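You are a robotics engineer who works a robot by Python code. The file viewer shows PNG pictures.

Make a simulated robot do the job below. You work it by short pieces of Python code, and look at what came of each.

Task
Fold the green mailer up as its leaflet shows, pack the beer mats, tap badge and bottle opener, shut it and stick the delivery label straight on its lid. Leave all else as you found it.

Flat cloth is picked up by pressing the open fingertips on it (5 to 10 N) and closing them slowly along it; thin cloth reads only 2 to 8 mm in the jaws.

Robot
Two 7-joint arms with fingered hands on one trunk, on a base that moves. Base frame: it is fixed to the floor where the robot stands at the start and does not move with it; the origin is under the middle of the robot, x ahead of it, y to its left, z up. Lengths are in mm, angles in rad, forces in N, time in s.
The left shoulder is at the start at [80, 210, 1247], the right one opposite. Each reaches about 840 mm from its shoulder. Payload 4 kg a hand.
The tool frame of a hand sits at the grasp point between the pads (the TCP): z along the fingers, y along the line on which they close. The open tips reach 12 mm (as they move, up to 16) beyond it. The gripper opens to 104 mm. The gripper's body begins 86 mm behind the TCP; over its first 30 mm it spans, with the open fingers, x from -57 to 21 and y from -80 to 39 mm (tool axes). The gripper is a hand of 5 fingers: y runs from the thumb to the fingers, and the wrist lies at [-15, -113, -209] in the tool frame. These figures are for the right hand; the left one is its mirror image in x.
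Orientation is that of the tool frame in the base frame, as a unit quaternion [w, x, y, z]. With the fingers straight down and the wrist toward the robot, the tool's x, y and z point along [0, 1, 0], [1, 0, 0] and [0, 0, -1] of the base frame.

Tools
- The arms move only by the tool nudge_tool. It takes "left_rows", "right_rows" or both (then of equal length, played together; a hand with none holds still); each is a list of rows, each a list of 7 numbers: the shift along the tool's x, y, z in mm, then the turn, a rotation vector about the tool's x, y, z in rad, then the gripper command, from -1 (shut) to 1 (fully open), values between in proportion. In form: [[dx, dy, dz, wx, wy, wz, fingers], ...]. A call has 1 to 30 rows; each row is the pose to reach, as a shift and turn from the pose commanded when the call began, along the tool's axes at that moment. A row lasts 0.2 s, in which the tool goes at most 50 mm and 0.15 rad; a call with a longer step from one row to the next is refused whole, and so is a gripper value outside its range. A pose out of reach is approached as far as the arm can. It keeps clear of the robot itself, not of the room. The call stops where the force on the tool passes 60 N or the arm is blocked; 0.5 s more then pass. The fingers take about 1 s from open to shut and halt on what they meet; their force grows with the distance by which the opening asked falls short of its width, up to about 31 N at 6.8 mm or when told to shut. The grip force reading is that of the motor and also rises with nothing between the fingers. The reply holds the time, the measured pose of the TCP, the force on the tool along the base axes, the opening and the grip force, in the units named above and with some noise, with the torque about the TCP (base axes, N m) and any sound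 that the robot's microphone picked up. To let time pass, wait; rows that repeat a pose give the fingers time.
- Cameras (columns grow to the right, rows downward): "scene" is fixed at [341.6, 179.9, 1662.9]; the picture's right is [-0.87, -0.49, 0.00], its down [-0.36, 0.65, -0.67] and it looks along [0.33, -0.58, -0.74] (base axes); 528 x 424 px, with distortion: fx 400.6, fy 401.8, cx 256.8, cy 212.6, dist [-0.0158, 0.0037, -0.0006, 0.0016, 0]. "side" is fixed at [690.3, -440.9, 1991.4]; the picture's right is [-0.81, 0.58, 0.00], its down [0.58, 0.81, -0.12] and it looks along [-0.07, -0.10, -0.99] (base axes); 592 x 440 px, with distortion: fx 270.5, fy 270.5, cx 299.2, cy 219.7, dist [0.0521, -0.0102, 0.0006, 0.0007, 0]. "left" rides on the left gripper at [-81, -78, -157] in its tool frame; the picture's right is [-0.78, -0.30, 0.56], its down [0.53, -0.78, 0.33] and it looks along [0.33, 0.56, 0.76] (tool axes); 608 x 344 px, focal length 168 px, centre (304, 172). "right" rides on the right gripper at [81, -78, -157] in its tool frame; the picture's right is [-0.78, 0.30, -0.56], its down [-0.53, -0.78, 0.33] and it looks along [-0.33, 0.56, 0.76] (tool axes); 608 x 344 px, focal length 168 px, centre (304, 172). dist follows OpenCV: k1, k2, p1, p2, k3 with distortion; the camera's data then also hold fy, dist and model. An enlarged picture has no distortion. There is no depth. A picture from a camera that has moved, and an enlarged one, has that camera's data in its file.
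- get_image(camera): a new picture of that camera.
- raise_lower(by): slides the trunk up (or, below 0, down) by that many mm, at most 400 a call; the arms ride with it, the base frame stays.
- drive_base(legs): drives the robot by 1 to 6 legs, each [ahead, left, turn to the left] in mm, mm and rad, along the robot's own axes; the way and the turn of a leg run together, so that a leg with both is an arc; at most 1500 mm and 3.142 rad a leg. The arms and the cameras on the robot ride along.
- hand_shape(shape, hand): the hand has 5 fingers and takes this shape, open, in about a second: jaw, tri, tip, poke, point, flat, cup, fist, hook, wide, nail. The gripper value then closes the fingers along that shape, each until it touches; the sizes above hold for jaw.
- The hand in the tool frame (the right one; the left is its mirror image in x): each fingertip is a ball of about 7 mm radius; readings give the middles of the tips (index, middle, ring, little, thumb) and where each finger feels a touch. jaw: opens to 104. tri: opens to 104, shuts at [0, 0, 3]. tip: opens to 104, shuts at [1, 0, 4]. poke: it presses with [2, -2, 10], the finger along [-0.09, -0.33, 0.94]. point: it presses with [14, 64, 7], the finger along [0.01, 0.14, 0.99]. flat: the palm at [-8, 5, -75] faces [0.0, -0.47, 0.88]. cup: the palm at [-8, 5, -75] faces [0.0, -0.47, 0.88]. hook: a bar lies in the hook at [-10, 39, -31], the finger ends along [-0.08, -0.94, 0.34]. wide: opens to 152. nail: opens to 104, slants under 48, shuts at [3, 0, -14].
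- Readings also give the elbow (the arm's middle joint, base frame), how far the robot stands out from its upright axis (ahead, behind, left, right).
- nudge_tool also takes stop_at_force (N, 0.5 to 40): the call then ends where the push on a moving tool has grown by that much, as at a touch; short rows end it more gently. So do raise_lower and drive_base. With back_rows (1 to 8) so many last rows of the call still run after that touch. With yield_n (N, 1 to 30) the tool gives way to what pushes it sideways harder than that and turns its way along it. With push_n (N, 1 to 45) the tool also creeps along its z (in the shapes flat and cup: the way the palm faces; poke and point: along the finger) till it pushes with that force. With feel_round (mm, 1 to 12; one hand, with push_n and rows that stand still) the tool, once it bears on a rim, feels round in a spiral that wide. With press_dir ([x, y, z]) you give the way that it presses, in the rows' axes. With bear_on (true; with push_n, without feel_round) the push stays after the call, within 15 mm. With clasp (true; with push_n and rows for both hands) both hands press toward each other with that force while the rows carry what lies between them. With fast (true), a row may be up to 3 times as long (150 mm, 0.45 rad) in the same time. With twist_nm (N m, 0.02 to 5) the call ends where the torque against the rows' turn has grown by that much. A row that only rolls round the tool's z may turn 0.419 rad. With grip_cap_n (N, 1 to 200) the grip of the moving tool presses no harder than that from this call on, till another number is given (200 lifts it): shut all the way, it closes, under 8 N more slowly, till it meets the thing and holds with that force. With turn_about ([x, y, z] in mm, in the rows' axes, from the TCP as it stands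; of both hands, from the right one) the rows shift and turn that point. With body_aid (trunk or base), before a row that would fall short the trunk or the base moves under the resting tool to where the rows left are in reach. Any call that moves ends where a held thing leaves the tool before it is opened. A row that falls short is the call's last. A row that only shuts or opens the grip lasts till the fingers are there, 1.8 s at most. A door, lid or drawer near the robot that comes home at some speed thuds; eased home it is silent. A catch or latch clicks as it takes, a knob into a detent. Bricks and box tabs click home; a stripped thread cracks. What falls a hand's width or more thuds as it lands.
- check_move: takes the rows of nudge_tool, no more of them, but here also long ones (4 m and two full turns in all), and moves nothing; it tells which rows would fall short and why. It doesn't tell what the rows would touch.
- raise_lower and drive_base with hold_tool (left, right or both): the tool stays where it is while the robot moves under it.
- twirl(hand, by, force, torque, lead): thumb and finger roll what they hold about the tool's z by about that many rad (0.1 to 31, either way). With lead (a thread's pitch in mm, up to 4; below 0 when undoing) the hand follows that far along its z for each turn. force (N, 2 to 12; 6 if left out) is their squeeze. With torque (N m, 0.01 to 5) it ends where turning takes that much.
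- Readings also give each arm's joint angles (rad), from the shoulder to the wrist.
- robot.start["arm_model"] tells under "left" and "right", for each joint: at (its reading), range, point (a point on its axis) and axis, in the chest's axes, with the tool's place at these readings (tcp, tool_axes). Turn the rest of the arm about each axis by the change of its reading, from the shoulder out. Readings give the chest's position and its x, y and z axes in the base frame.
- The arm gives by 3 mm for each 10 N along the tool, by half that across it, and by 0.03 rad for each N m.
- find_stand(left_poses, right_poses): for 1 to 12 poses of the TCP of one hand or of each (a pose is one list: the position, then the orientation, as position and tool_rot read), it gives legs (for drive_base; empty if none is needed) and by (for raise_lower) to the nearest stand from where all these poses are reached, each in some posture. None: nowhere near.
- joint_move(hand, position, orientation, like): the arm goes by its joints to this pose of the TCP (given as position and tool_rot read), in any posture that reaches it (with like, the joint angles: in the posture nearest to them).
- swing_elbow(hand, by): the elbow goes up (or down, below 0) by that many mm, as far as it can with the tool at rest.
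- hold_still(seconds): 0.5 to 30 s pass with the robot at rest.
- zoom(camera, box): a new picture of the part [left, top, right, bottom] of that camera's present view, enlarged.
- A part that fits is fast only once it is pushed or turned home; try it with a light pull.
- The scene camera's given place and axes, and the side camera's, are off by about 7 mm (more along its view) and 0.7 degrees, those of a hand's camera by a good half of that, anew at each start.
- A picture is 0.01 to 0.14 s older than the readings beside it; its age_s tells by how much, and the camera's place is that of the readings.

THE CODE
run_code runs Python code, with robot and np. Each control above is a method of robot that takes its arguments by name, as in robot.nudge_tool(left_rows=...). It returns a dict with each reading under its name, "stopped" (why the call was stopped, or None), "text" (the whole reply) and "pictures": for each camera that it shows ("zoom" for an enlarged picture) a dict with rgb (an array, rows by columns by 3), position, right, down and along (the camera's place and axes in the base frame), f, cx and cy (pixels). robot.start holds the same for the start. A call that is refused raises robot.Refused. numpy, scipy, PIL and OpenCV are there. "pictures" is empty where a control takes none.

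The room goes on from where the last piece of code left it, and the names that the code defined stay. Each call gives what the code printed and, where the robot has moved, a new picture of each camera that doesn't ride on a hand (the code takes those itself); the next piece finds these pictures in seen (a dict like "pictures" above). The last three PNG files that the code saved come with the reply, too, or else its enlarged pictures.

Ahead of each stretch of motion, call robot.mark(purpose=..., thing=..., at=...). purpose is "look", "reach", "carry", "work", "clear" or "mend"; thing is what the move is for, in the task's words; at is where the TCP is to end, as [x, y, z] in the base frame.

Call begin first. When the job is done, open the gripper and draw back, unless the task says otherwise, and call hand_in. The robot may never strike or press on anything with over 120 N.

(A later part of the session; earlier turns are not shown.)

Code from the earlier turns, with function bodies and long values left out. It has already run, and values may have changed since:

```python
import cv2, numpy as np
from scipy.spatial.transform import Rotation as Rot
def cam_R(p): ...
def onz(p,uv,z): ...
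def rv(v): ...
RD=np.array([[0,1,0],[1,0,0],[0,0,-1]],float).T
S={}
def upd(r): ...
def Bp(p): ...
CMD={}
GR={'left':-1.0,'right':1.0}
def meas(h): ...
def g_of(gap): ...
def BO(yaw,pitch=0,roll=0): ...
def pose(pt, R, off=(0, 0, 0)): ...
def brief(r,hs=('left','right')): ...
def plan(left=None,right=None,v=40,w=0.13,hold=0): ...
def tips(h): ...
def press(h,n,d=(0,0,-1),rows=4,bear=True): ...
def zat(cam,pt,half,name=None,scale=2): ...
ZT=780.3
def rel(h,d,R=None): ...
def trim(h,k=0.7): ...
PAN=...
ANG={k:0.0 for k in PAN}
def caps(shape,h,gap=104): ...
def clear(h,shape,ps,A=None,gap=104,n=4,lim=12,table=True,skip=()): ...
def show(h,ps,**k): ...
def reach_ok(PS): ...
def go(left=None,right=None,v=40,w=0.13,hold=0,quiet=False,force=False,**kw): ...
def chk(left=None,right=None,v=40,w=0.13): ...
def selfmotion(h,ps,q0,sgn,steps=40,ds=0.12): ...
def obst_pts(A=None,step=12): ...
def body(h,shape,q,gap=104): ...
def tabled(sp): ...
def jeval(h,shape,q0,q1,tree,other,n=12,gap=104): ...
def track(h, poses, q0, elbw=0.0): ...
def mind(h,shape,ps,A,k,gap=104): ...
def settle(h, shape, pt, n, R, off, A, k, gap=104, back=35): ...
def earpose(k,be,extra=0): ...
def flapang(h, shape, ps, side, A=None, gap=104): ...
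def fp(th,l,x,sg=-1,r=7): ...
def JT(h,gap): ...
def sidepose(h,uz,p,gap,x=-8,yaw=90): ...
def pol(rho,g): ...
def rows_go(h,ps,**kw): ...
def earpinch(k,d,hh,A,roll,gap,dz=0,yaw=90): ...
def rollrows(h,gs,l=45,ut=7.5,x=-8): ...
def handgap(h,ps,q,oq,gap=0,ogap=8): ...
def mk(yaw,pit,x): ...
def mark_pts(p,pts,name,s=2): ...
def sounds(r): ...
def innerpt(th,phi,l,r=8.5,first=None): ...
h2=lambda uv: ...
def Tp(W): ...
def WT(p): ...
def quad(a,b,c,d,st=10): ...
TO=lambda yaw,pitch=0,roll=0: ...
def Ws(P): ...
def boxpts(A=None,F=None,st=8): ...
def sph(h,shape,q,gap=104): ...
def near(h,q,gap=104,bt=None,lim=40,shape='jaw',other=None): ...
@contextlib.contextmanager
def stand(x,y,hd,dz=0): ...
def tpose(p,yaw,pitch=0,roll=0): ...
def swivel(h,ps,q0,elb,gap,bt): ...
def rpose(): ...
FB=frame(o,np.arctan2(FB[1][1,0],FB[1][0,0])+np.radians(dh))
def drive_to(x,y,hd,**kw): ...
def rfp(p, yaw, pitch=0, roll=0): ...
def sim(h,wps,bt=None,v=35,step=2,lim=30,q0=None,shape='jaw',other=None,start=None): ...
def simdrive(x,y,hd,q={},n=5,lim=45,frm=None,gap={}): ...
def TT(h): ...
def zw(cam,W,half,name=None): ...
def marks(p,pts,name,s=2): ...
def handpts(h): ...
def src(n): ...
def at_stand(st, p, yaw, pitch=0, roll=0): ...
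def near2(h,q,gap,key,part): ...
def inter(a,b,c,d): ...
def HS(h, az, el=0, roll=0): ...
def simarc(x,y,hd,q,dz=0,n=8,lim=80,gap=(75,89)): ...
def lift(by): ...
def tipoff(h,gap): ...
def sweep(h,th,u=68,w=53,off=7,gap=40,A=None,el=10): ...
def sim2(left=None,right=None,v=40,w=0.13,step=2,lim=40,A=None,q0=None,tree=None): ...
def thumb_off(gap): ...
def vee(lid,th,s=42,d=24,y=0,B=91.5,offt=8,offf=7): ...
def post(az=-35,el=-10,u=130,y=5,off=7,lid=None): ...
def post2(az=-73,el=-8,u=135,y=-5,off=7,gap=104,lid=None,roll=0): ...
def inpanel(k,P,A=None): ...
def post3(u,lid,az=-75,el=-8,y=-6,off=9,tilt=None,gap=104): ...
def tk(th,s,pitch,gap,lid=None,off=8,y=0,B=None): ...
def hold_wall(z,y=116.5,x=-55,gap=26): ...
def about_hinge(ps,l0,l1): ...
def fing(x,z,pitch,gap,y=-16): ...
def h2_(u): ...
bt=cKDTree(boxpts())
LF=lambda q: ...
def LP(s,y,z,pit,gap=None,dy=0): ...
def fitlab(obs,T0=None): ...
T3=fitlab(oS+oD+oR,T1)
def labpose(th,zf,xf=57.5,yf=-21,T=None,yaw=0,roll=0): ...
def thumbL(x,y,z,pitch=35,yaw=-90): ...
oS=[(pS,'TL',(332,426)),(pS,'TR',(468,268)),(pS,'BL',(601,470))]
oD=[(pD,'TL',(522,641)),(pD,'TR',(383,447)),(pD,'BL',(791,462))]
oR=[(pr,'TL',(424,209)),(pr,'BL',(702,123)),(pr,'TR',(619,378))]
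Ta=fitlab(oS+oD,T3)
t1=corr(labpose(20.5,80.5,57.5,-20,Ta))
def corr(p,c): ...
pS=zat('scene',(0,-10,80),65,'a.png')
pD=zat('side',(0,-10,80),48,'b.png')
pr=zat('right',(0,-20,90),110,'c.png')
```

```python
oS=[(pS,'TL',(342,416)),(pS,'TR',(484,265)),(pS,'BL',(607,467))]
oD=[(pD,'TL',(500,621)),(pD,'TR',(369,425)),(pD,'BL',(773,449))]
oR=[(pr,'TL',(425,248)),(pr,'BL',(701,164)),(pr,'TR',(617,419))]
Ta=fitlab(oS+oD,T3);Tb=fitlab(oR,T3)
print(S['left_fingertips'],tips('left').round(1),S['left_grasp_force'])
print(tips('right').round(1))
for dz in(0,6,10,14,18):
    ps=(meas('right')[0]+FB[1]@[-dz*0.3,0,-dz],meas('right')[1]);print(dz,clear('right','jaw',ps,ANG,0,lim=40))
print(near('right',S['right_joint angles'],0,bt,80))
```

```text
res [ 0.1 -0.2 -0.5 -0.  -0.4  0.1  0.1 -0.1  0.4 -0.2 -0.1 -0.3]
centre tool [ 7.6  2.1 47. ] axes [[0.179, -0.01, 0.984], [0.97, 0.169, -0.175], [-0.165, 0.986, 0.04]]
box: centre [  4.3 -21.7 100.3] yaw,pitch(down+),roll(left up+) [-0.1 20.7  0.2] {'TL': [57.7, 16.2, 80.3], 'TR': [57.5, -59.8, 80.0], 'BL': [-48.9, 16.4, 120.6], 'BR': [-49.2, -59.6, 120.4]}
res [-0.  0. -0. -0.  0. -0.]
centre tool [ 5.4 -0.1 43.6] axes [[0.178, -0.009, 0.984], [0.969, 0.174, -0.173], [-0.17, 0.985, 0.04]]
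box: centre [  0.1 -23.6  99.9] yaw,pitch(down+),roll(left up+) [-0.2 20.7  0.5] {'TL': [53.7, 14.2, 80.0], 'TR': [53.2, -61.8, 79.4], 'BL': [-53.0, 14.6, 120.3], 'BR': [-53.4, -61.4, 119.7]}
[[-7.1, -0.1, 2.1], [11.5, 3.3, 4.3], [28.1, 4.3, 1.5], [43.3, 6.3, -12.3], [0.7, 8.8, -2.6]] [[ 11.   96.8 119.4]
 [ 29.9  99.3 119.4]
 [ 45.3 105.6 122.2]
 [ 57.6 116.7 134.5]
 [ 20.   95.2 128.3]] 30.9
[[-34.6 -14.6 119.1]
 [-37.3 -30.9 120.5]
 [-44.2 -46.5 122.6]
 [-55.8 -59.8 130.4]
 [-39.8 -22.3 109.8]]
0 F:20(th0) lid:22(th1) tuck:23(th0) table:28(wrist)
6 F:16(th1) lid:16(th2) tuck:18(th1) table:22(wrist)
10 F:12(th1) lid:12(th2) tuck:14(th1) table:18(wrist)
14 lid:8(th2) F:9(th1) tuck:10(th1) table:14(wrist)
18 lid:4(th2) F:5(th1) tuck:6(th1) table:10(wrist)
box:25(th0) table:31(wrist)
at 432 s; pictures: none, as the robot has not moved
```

```python
def thumbL(x,y,z,pitch=27,yaw=-68,gap=14): return pose((x,y,z),BO(yaw,pitch),(0,-gap/2-7.5,2.6))+(g_of(gap),)
trim('left',0.9)
Lw=[thumbL(38,20,112),thumbL(45,-22,99)]
Rw=[rel('right',(0,0.5,-3)),rel('right',(-1.7,0.5,-8.5))]
sim2(left=Lw,right=Rw,v=22,step=2,lim=70)
robot.mark(purpose='carry',thing='delivery label',at=[float(x) for x in Rw[-1][0]])
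r=go(left=Lw,right=Rw,v=18)
print(tips('left').round(1),S['left_fingertips'])
pD=zat('side',(0,-10,80),48,'b.png')
pr=zat('right',(0,-20,90),110,'c.png')
pl=zat('left',(20,-20,85),120,'a.png')
```

```text
0 L[ 23.  81. 121.] e0 m0.99 box:31(th2) | R[-40. -23. 115.] e0 m0.52 box:21(th0) table:29(wrist) | 
2 L[ 33.  43. 121.] e0 m1.10 box:29(th2) other:67(idx2) | R[-40. -22. 113.] e0 m0.53 box:19(th0) table:26(wrist) other:67(idx2) | 
4 L[ 43.   5. 120.] e0 m1.01 box:27(th2) other:65(idx2) | R[-41. -22. 111.] e0 m0.54 box:18(th0) table:24(wrist) other:65(idx2) | 
6 L[ 49. -33. 108.] e0 m0.87 box:16(th2) other:55(th0) | R[-42. -22. 108.] e0 m0.55 box:16(th1) table:21(wrist) other:55(idx2) | 
left B [ 50.6 -33.3 109.4] err [ 1.2 -0.4  1.5] rot err 0.006 F [ 0.4 -0.4 -0.6] gap 7.4 gf 0.1 elb [-264.  315.  243.]
right B [-40.3 -21.3 108.8] err [1.5 1.1 0.6] rot err 0.010 F [-0.4 -1.   0.5] gap 0.2 gf 9.8 elb [-550.  -10.  202.]
  > right_touch: [[7.3, 2.2, 4.4], [-9.8, -1.0, 4.4], [-27.3, -3.9, 0.0], -, [0.1, 0.7, 2.3]]
  > left joints allow a turn about the tool's z of: [0.873, -2.793]
  > right joints allow a turn about the tool's z of: [3.142, -2.094]
[[ 45.4 -36.3 109.7]
 [ 64.8 -35.  110.8]
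 [ 80.9 -35.  115.1]
 [ 93.2 -25.8 127.5]
 [ 53.8 -37.5 118.2]] [[-6.0, 0.9, 0.1], [12.5, 6.7, 1.9], [27.5, 14.0, 0.8], [42.3, 16.0, -12.1], [1.4, 8.5, -5.6]]
at 436 s; pictures: scene, side, b.png, c.png, a.png
```

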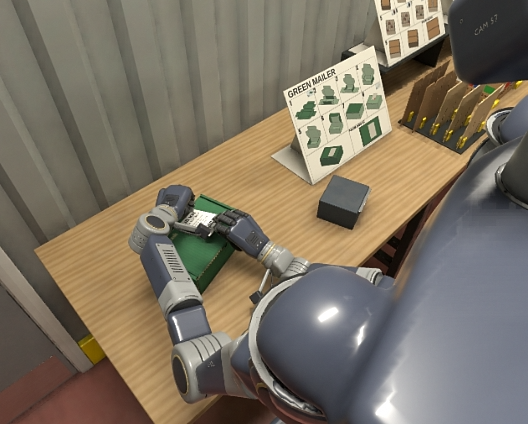

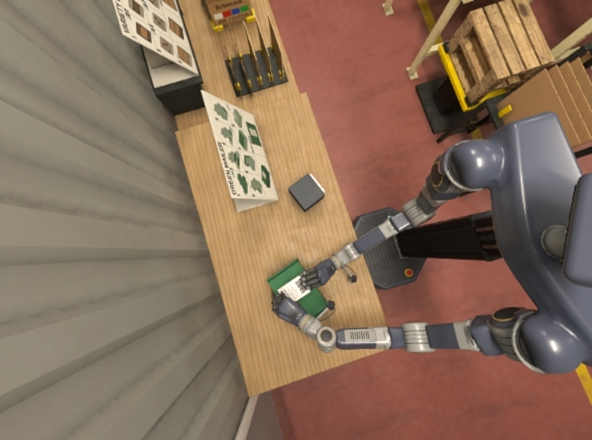

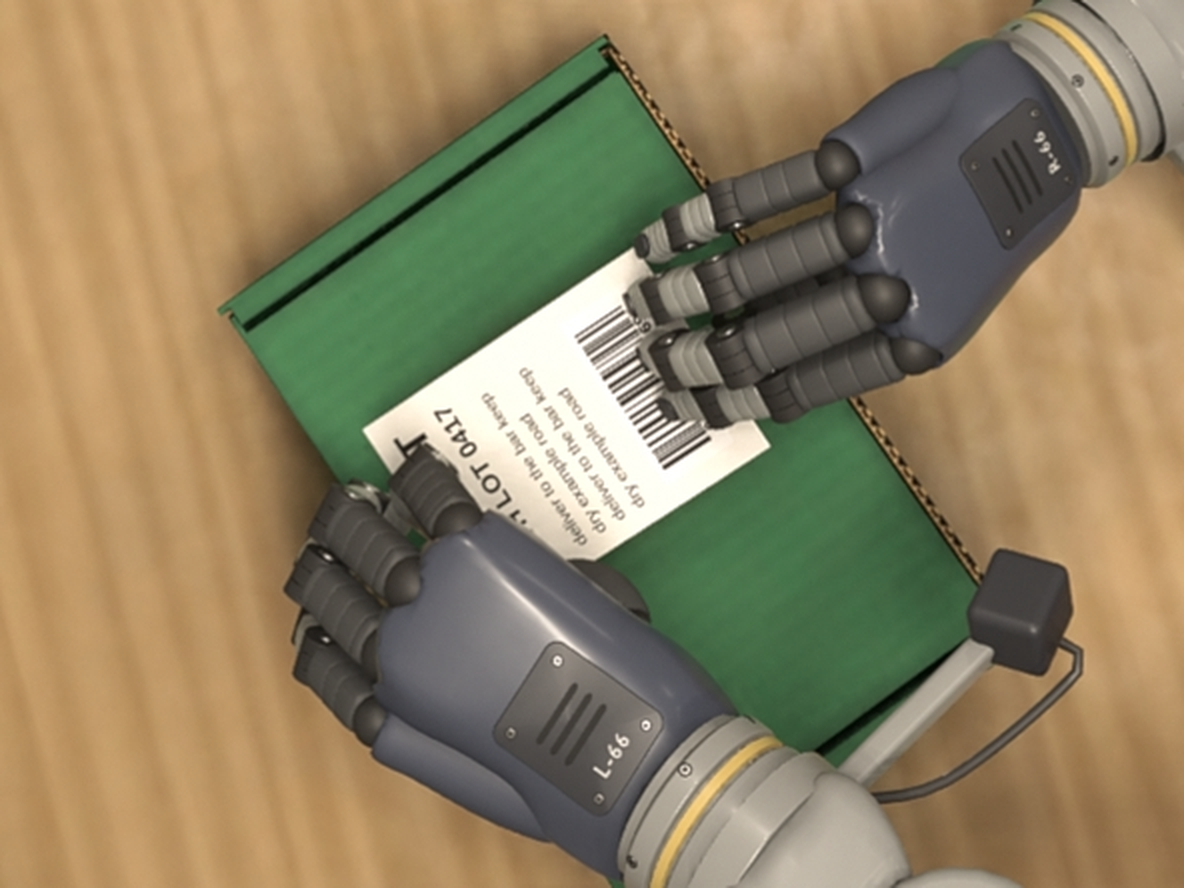

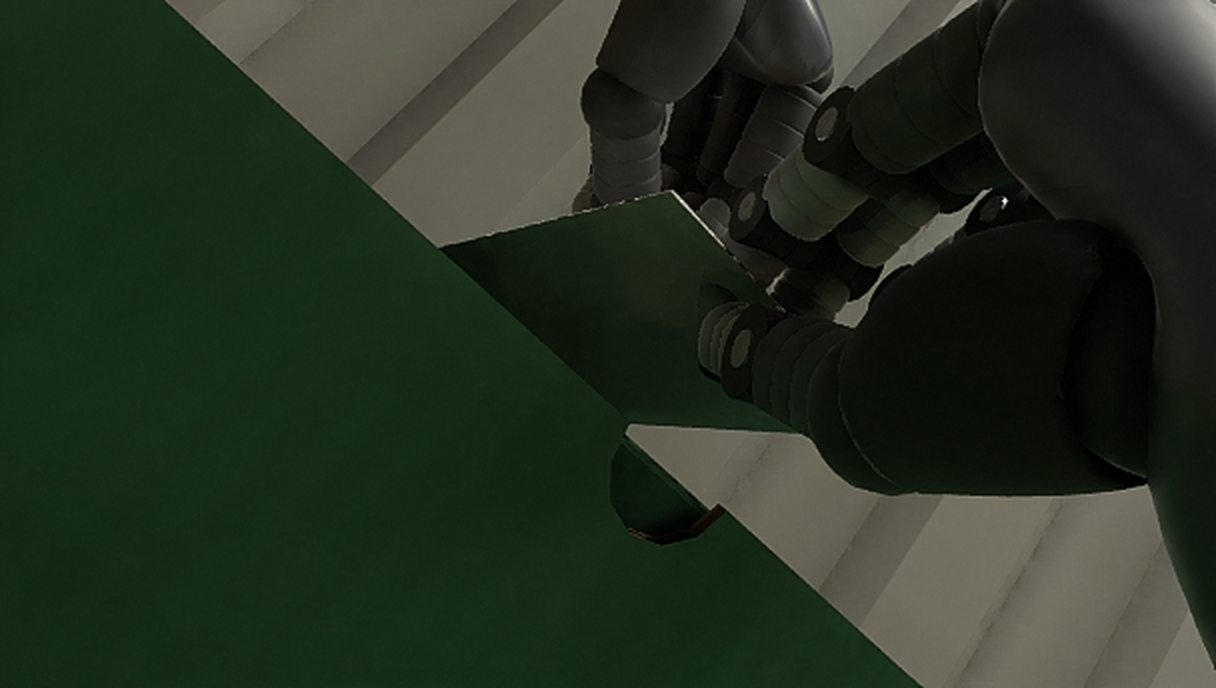

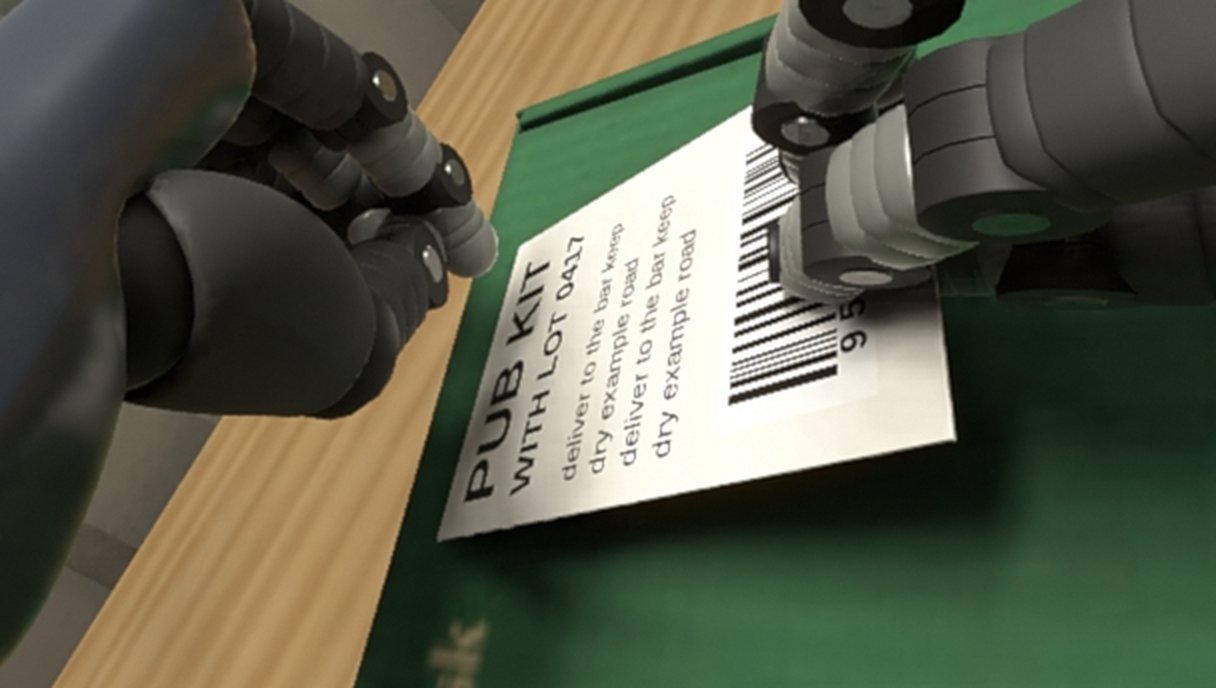

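```python
Lw=[thumbL(44,-22,106,gap=48)]
robot.mark(purpose='mend',thing='delivery label',at=[float(x) for x in Lw[-1][0]])
r=go(left=Lw,v=12,hold=2)
print(tips('left').round(1),S['left_fingertips'])
pD=zat('side',(0,-10,80),48,'b.png')
pl=zat('left',(20,-20,85),120,'a.png')
```

```text
left B [ 53.8 -46.9 121.4] err [-0.3 -0.  -1.2] rot err 0.005 F [-0.6 -0.1 -0.7] gap 45.4 gf 0.0 elb [-258.  311.  247.]
  > left_mean force: [0.02, 0.03, 0.17]
  > right_mean force: [-0.16, -0.07, 0.27]
  > right_touch: [[6.9, 2.2, 4.7], [-10.4, -1.1, 3.9], [-26.1, -3.9, 0.3], -, [-1.1, -0.1, 3.3]]
  > left joints allow a turn about the tool's z of: [0.873, -2.793]
[[ 59.  -77.  131.5]
 [ 74.7 -69.2 132. ]
 [ 89.5 -63.5 134.6]
 [101.7 -55.  147.7]
 [ 44.4 -21.5 104.2]] [[-6.3, 31.2, 4.5], [11.2, 30.2, 3.4], [27.0, 31.5, 1.2], [41.5, 34.4, -11.9], [0.7, -32.0, 3.1]]
at 437 s; pictures: scene, side, b.png, a.png
```

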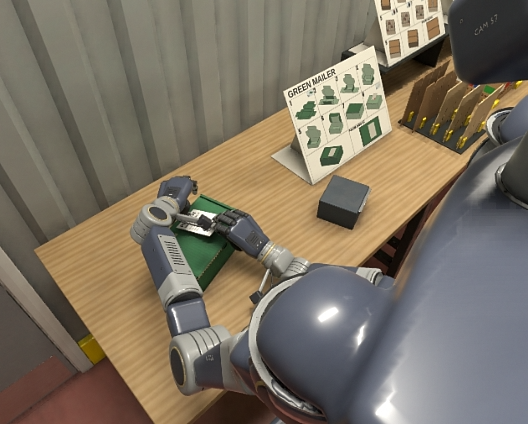

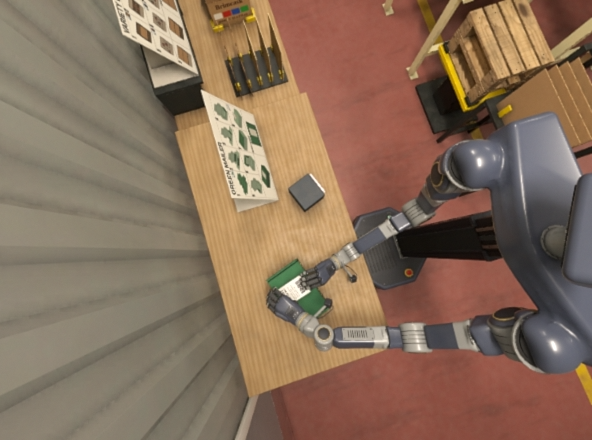

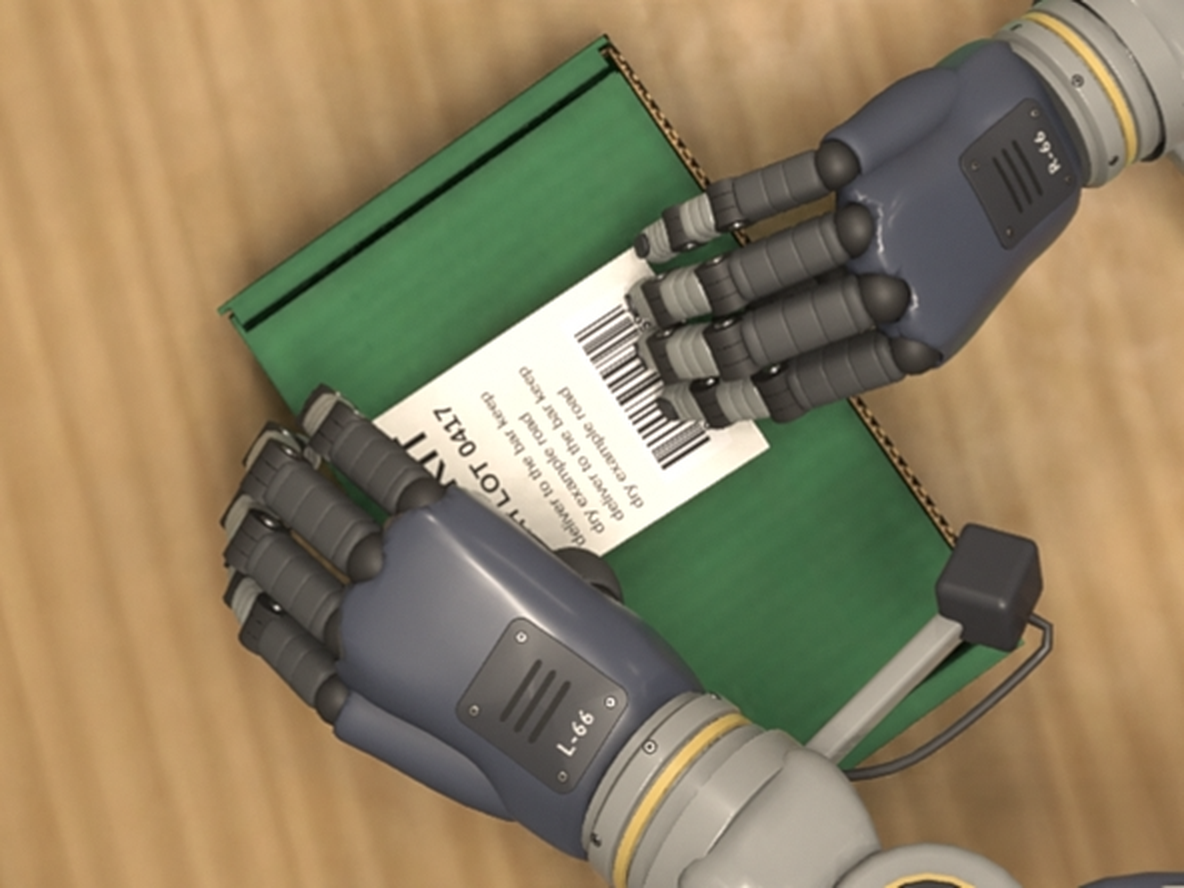

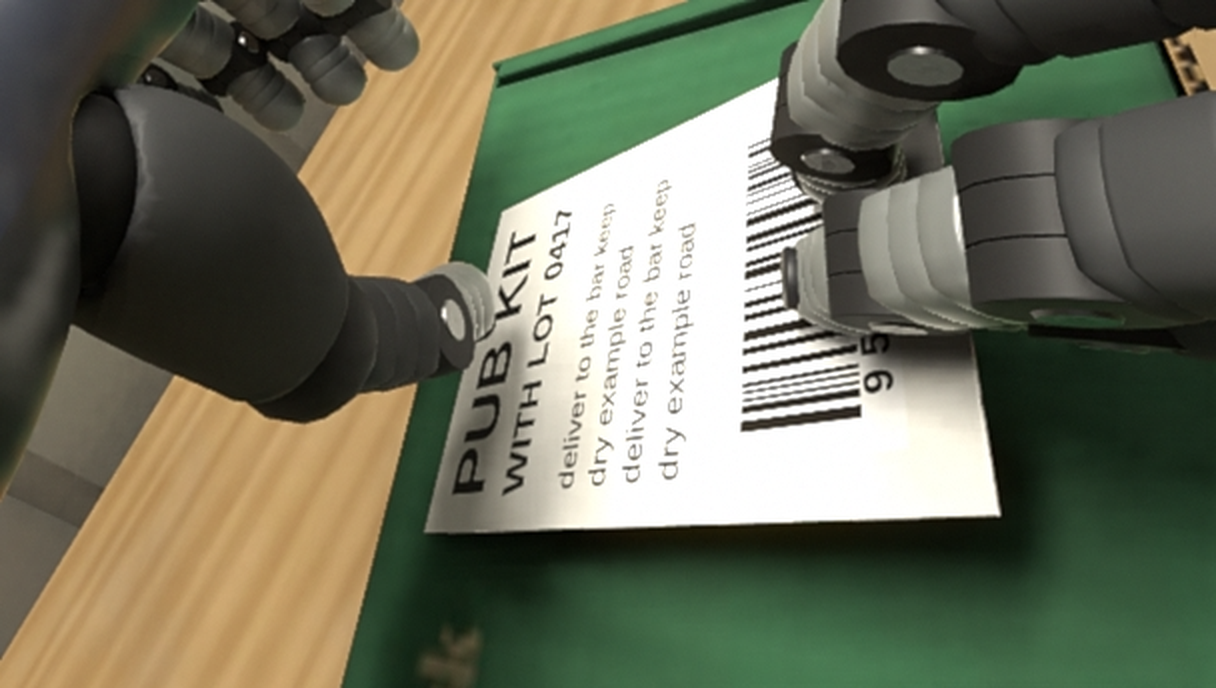

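```python
Tl=fitlab([(pl,'TL',(425,533)),(pl,'TR',(502,211)),(pl,'BL',(1001,517))],Ta)
print(Bp(onz(pD,h2_((364,428)),ZT+77.5)).round(1),Bp(onz(pD,h2_((770,448)),ZT+114.5)).round(1))
Lw=[rel('left',(0.5,0,-12))];Rw=[rel('right',(-3,0,-4.5))]
robot.mark(purpose='work',thing='delivery label',at=[float(x) for x in Lw[-1][0]+[0,0,-6]])
r=go(left=Lw,right=Rw,v=5)
print(tips('left')[4].round(1))
r=press('left',3,rows=6)
print(tips('left')[4].round(1),sounds(r))
pD=zat('side',(0,-10,80),48,'b.png')
pl=zat('left',(20,-20,85),120,'a.png')
```

```text
res [-0. -0.  0.  0. -0.  0.]
centre tool [ 6.1  4.4 47. ] axes [[0.164, 0.054, 0.985], [0.969, 0.176, -0.171], [-0.183, 0.983, -0.024]]
box: centre [  5.7 -22.9  96.8] yaw,pitch(down+),roll(left up+) [-0.4 17.   0.6] {'TL': [60.6, 14.7, 80.5], 'TR': [59.8, -61.3, 79.8], 'BL': [-48.4, 15.5, 113.9], 'BR': [-49.2, -60.5, 113.1]}
[ 60.1 -59.8  77.5] [-48.   16.7 114.5]
left B [ 54.5 -47.  110.5] err [-0.1 -0.1 -0.1] rot err 0.005 F [-0.6  0.2  1.3] gap 45.4 gf 0.0 elb [-257.  312.  250.]
right B [-45.2 -21.  103.1] err [-0.4  1.3 -0.6] rot err 0.011 F [ 0.7  0.8 -0.6] gap 0.2 gf 10.1 elb [-551.   -9.  198.]
  > right_touch: [[6.7, 1.9, 3.6], [-9.8, -1.3, 4.3], [-25.7, -4.1, 0.6], -, [-1.2, -0.3, 2.8]]
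  > left joints allow a turn about the tool's z of: [0.873, -2.618]
  > right joints allow a turn about the tool's z of: [3.142, -2.094]
[ 45.1 -21.5  93.3]
left B [ 54.4 -47.7 108.3] err [-0.2 -0.8 -2.3] rot err 0.005 F [0.4 0.1 2.6] gap 46.5 gf 0.1 elb [-257.  312.  250.]
  > left_mean force: [-0.2, 0.15, 1.6]
  > left_still pressing with: 3
  > left_touch: [-, -, -, -, [-4.6, -33.6, 12.1]]
  > right_mean force: [-0.18, -0.07, -0.46]
  > right_touch: [[7.1, 2.0, 3.6], [-9.8, -0.6, 4.1], [-26.4, -4.4, -0.3], -, [-1.1, 0.4, 3.0]]
  > left joints allow a turn about the tool's z of: [0.873, -2.618]
[ 43.8 -23.4  92.5] []
at 439 s; pictures: scene, side, b.png, a.png
```

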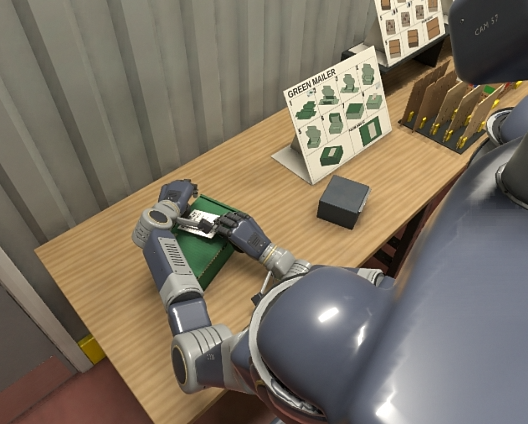

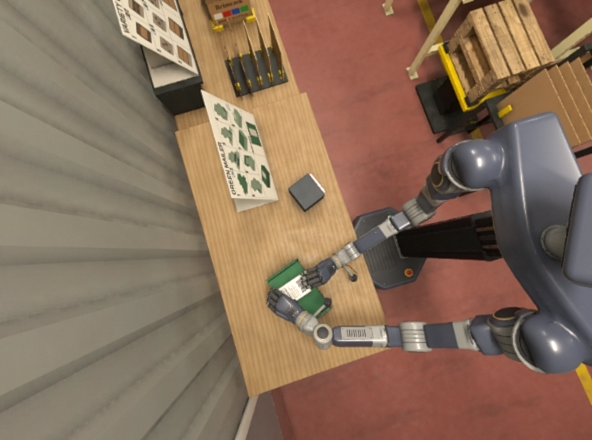

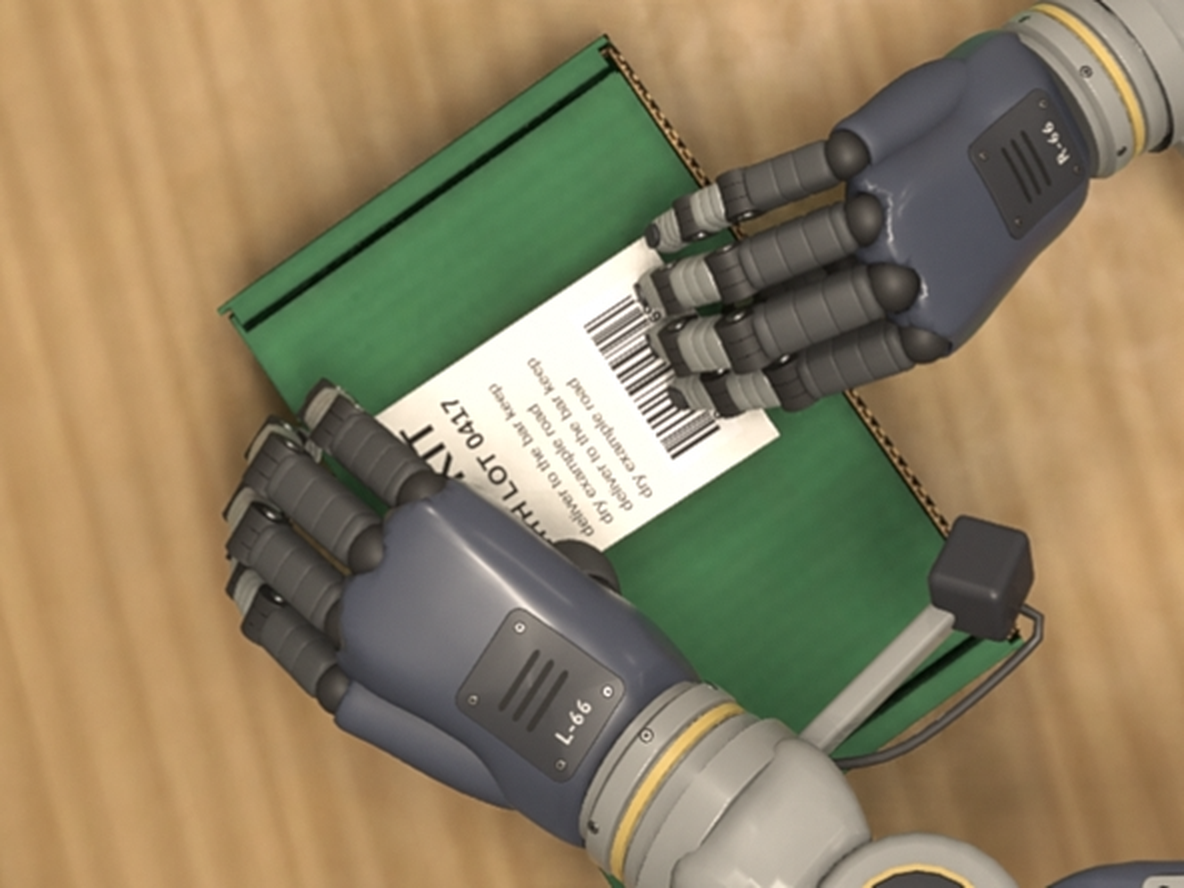

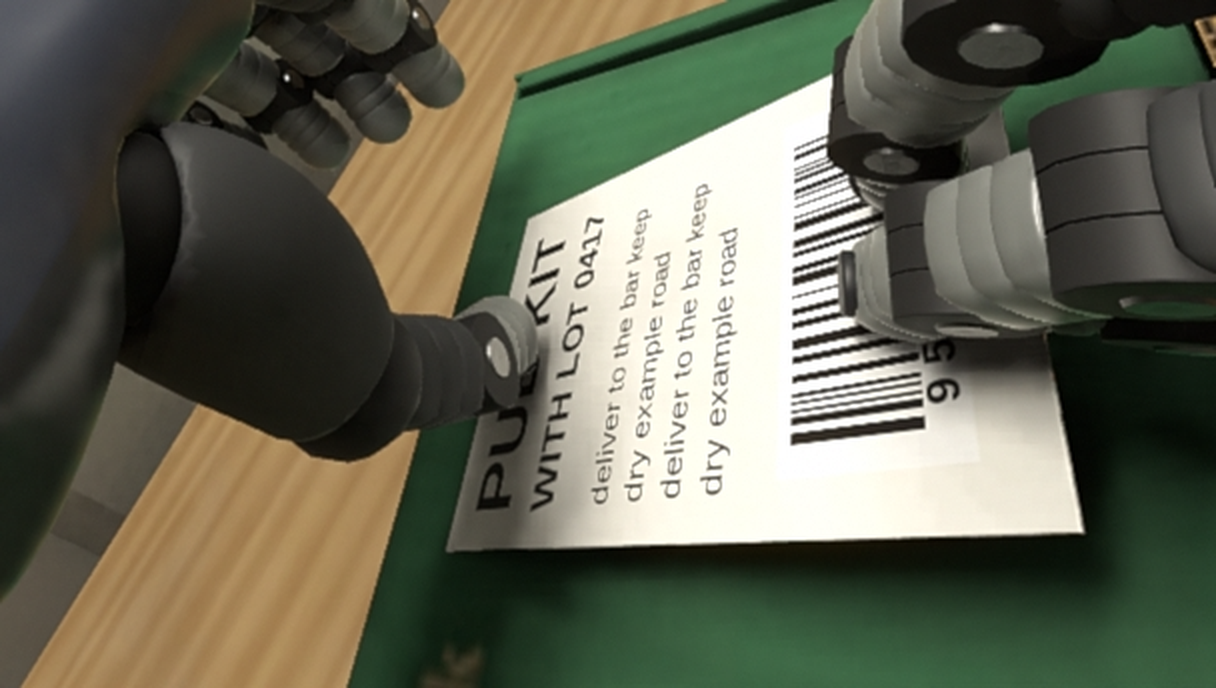

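```python
w1=rel('right',(0,0,4))+(g_of(13),)
w2=rel('right',(-42,0,5))+(g_of(13),)
robot.mark(purpose='clear',thing='delivery label',at=[float(x) for x in w2[0]])
r=go(right=[w1,w2],v=7,stop_at_force=8)
print(tips('right').round(1),tips('left')[4].round(1),sounds(r),S['left_force'])
pD=zat('side',(0,-10,80),48,'b.png')
pl=zat('left',(0,-20,80),130,'a.png')
pS=zat('scene',(0,-10,80),65,'c.png')
```

```text
right B [-85.9 -20.9 107.9] err [ 0.9  1.5 -0.8] rot err 0.011 F [-0.2  0.9  0. ] gap 11.2 gf 0.0 elb [-587. -101.  194.]
  > left_still pressing with: 3
  > left_touch: [-, -, -, -, [-3.8, -35.6, 12.5]]
  > right joints allow a turn about the tool's z of: [3.84, -1.047]
[[-77.2 -12.9 117.5]
 [-79.3 -30.  120.9]
 [-84.4 -45.2 126.6]
 [-96.4 -56.7 135.2]
 [-88.9 -23.4  92.8]] [ 43.  -22.6  86.4] [] [0.2, 1.4, 2.7]
at 442 s; pictures: scene, side, b.png, a.png, c.png
```

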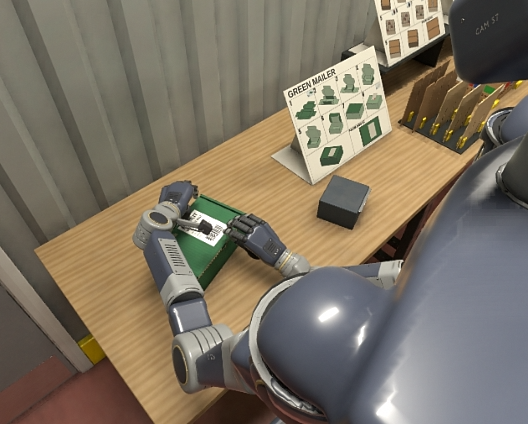

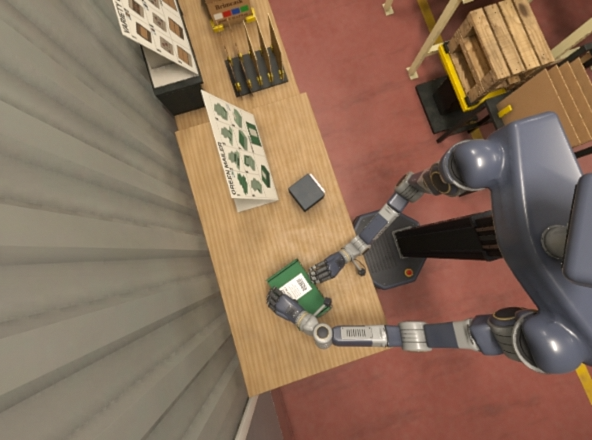

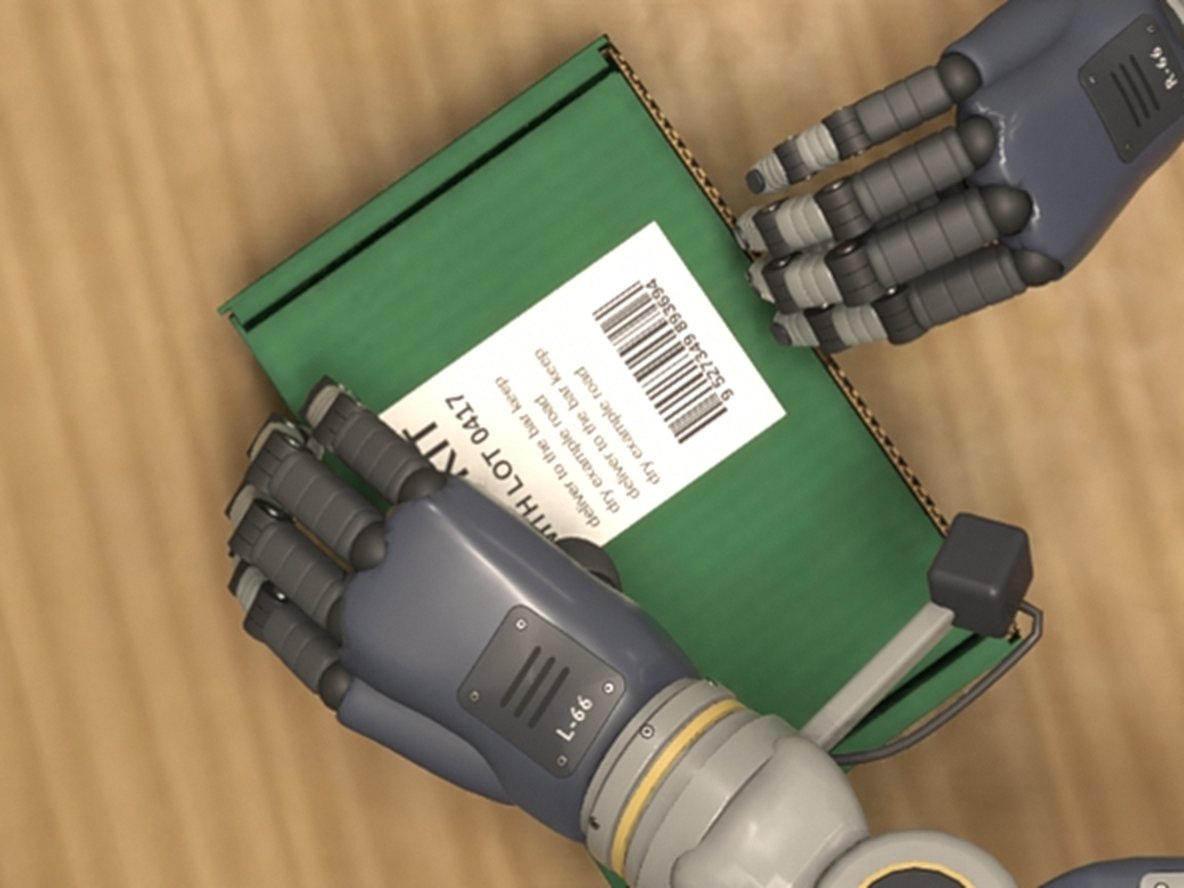

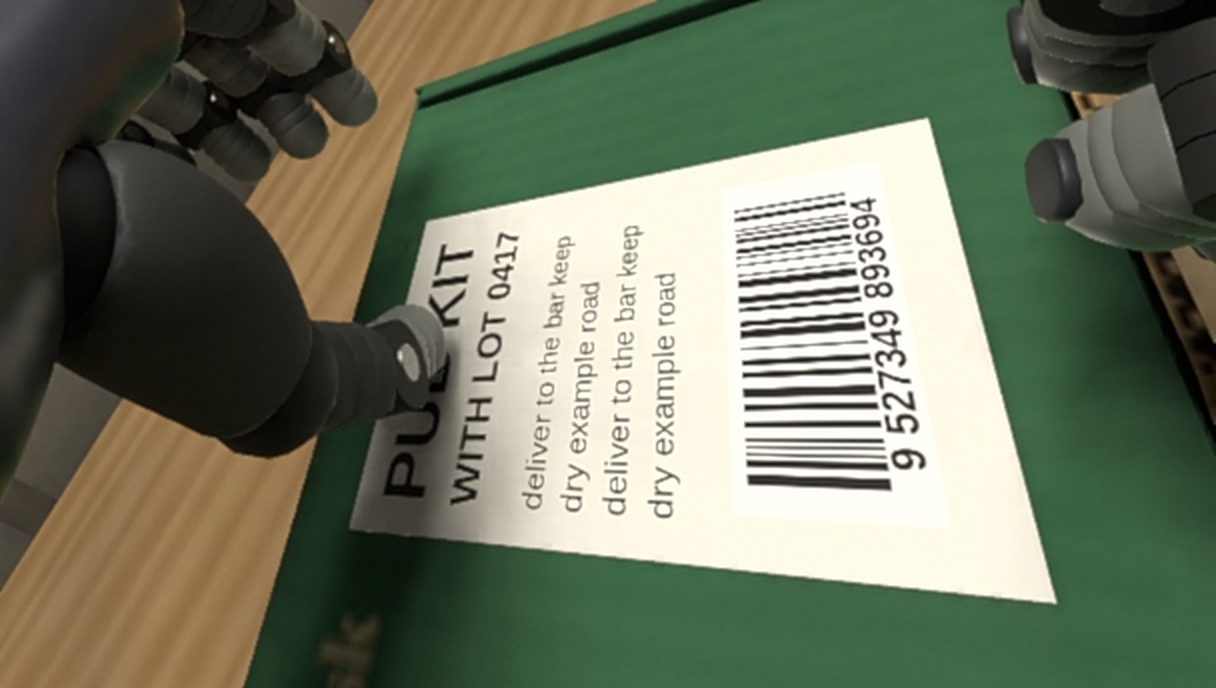

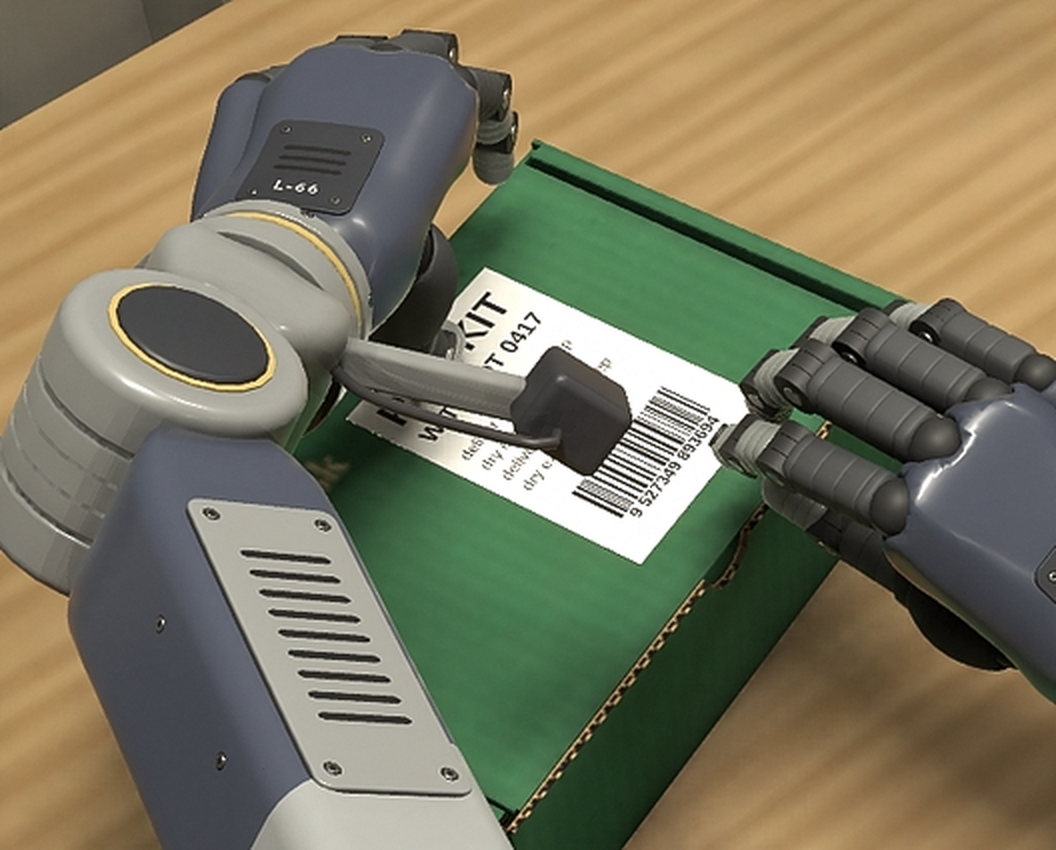

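```python
ob=[(pD,'BR',(654,221)),(pD,'BL',(787,413)),(pS,'TR',(485,267)),(pS,'BL',(641,563)),(pS,'TL',(347,420))]
T_=fitlab(ob,(np.array([10,30,80.]),Ta[1]))
T_=fitlab([(pl,'TL',(349,529)),(pl,'TR',(427,220)),(pl,'BR',(929,118)),(pl,'BL',(1057,603))],T_)
for nm,p,uv in(('BR',pD,(654,221)),('BL',pD,(787,413)),('right edge',pD,(383,412)),('left edge',pD,(606,543))): print(nm,Bp(onz(p,h2_(uv),ZT+76.5)).round(1))
print(Rot.from_matrix(RD.T@np.eye(3)).as_rotvec() is None, Rot.from_matrix(FB[1].T@CMD['right'][1]@RD.T).as_euler('ZXY',degrees=True).round(1), np.round(S['right_joint angles'],2))
```

```text
res [ 0.2 -0.  -0.2 -0.1  0.  -0.   0.1 -0.  -0.2  0. ]
centre tool [14.6  1.5 89.6] axes [[0.115, 0.345, 0.932], [0.972, 0.153, -0.176], [-0.203, 0.926, -0.318]]
box: centre [ -0.1 -22.3  78.2] yaw,pitch(down+),roll(left up+) [ 0.1 -0.2 -0.6] {'TL': [56.8, 15.8, 78.0], 'TR': [56.9, -60.2, 78.9], 'BL': [-57.2, 15.5, 77.6], 'BR': [-57.1, -60.4, 78.4]}
res [ 0.  -0.2 -0.   0.1 -0.1 -0.   0.1  0.1]
centre tool [14.4  1.5 88.6] axes [[0.109, 0.358, 0.927], [0.971, 0.16, -0.176], [-0.211, 0.92, -0.331]]
box: centre [ -1.1 -22.4  78.6] yaw,pitch(down+),roll(left up+) [-0.  -1.1 -0.2] {'TL': [55.9, 15.6, 79.5], 'TR': [55.9, -60.4, 79.8], 'BL': [-58.0, 15.6, 77.3], 'BR': [-58.1, -60.4, 77.7]}
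BR [-56.8 -60.4  76.5]
BL [-57.3  15.9  76.5]
right edge [ 52.2 -60.5  76.5]
left edge [15.6 16.1 76.5]
False [ -7.1 -11.9 -71.5] [-1.83 -0.07  1.17  1.1   0.5   0.87 -0.62]
at 442 s; pictures: none, as the robot has not moved
```

```python
print(PAN['tuck'][1],PAN['wL'][1][:8])
MT=(-11,106,-20)
def flatR(x,z,y=-11,pit=24): return pose((x,y,z),BO(0,pit),MT)+(GR['right'],)
ps=flatR(12,84)
Sx,nm=caps('flat','right');P=np.array([Bp(q) for q in Sx[:,:3]@ps[1].T+ps[0]])
for k in dict.fromkeys(nm):
    i=np.where(nm==k)[0];j=i[(P[i,2]-Sx[i,3]).argmin()];print(k,P[j].round(0),'bottom',(P[j,2]-Sx[j,3]).round(1),end='; ')
print()
oth=sph('left','jaw',S['left_joint angles'],46)[0]
w1=flatR(-45,150,-15,45);w2=flatR(8,100);w3=flatR(12,84);w4=flatR(-48,84)
sim('right',[w1,w2,w3,w4],bt,v=25,step=1,lim=60,shape='flat',other=oth)
print(near('right',S['right_joint angles'],0,bt,80,'flat',oth))
print(reach_ok(plan(None,[w1,w2,w3,w4],25,0.13))[1][:200])
```

```text
[(302, -102.5), (302, 102.5), (350, 102.5), (364, 96), (370.5, 82), (370.5, -82), (364, -96), (350, -102.5)] [(155, 107.5), (158, 124), (170, 140), (190, 156), (218, 173), (272, 173), (295, 107.5)]
wrist [-265.  -15.  168.] bottom 117.6; flange [-182.  -15.  122.] bottom 84.3; palm [-85. -14. 109.] bottom 92.5; cam [-222.   85.  141.] bottom 115.6; camarm [-223.   81.  142.] bottom 133.5; idx0 [-37.   9. 103.] bottom 93.8; idx1 [-14.  11.  94.] bottom 86.1; idx2 [ 1. 12. 85.] bottom 77.5; mid0 [-31. -11. 103.] bottom 94.4; mid1 [ -6. -11.  95.] bottom 86.6; mid2 [ 12. -11.  84.] bottom 77.0; ring0 [-37. -30. 104.] bottom 94.7; ring1 [-13. -32.  95.] bottom 86.5; ring2 [  2. -33.  85.] bottom 77.9; lit0 [-55. -50. 104.] bottom 95.5; lit1 [-36. -53.  96.] bottom 87.5; lit2 [-23. -55.  86.] bottom 79.0; th0 [-103.   28.   93.] bottom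 76.2; th1 [-67.  38.  90.] bottom 80.2; th2 [-44.  41.  89.] bottom 80.7; 
  [ 239. -379.   97.] e0 m0.23 elb [-215. -610.  199.] other:28(idx1) table:37(wrist)
  [ 233. -376.   85.] e0 m0.33 elb [-218. -620.  201.] other:34(idx1) table:51(wrist)
  [ 227. -373.   73.] e0 m0.41 elb [-223. -625.  202.] other:43(idx1)
  [ 221. -370.   61.] e0 m0.49 elb [-227. -624.  202.] other:53(idx1) box:54(th2)
  [ 229. -366.   53.] e0 m0.50 elb [-224. -605.  199.] other:36(mid2) box:40(th2)
  [ 237. -363.   45.] e0 m0.36 elb [-218. -576.  196.] other:24(mid2) box:28(th1)
  [ 245. -359.   36.] e0 m0.06 elb [-206. -549.  195.] box:14(mid2) other:16(mid2)
  [ 237. -361.   23.] e0 m0.12 elb [-210. -558.  195.] box:1(mid2) other:28(mid2)
  [ 214. -368.   23.] e0 m0.21 elb [-223. -584.  196.] box:2(mid2) other:51(mid2)
  [ 190. -375.   23.] e0 m0.31 elb [-234. -610.  200.] box:2(mid2)
other:20(idx2) table:23(wrist) box:77(th0)
every row is in reach
right fingertips at the last pose, as now bent (base frame): [[669.0, -303.0, 804.0], [669.0, -320.0, 804.0], [668.0, -336.0, 808.0], [665.0, -351.0, 820.0], [643.0, -309.0, 793.
at 442 s; pictures: scene, side
```

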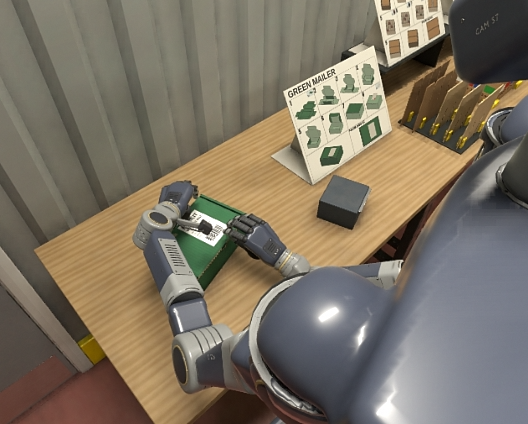

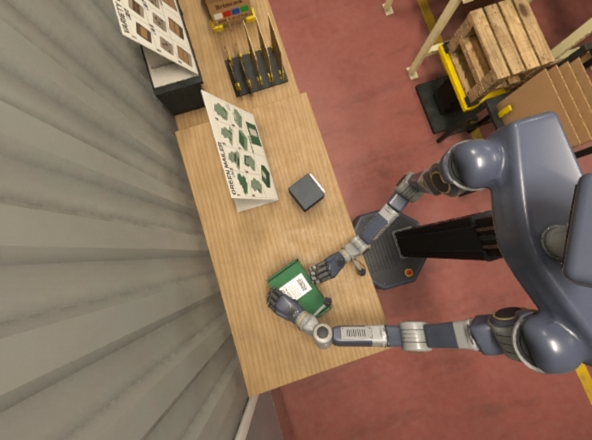

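```python
robot.mark(purpose='work',thing='delivery label',at=[float(x) for x in meas('left')[0]])
r=press('left',7,rows=5)
print(tips('left')[4].round(1),sounds(r))
def flatR(x,z,y=-11,pit=19): return pose((x,y,z),BO(0,pit),MT)+(1.0,)
w1=flatR(-45,148,-20,42);w2=flatR(6,102,-13);w3=flatR(10,88)
robot.mark(purpose='reach',thing='delivery label',at=[float(x) for x in w3[0]])
r=upd(robot.hand_shape(shape='flat',hand='right'));GR['right']=1.0;brief(r)
print(S['right_fingertips'])
r=go(right=[w1,w2,w3],v=26)
print(tips('right').round(1),tips('left')[4].round(1),np.round(S['right_joint angles'],2))
pl=zat('left',(0,-20,80),150,'a.png')
pD=zat('side',(0,-10,80),48,'b.png')
```

```text
left B [ 54.3 -47.9 103.7] err [-0.1 -0.  -3.9] rot err 0.005 F [-1.   2.5  7.4] gap 46.0 gf 0.1 elb [-254.  307.  250.]
  > left_mean force: [-1.25, 1.61, 5.29]
  > left_still pressing with: 7
  > left_touch: [-, -, -, -, [-4.3, -34.9, 12.0]]
  > right_mean force: [-0.1, -0.09, 0.31]
  > left joints allow a turn about the tool's z of: [0.698, -2.618]
[ 44.  -24.2  86.9] []
left B [ 55.2 -47.6 103.1] err [0.5 1.2 1.6] rot err 0.005 F [-0.9  0.2  6.9] gap 47.0 gf 0.2 elb [-254.  307.  250.]
right B [-86.9 -21.8 109.2] err [-0.1  0.6  0.5] rot err 0.010 F [-0.6  0.7  0.1] gap 96.0 gf 0.0 elb [-585.  -99.  195.]
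  > left_still pressing with: 7
  > left_touch: [-, -, -, -, [-3.4, -35.8, 11.8]]
[[12.1, 91.3, -19.7], [-10.8, 100.1, -12.9], [-33.7, 94.7, -20.2], [-55.1, 69.7, -29.6], [45.2, 54.0, -46.0]]
right B [-84.2   2.1  33. ] err [-0.5  2.1 -1.6] rot err 0.008 F [0.1 0.2 0.1] gap 96.0 gf 0.0 elb [-556.  -56.  196.]
  > left_still pressing with: 7
  > left_touch: [-, -, -, -, [-3.9, -36.8, 11.3]]
  > right joints allow a turn about the tool's z of: [5.585, 0.0]
[[ -1.2  12.9  88.1]
 [  9.9  -8.7  85.6]
 [  0.9 -30.8  87.3]
 [-23.9 -52.3  91.8]
 [-46.1  41.7  95.1]] [ 45.2 -22.   85.4] [-0.85  0.1   0.38  1.41  2.86  0.55 -2.85]
at 446 s; pictures: scene, side, a.png, b.png
```

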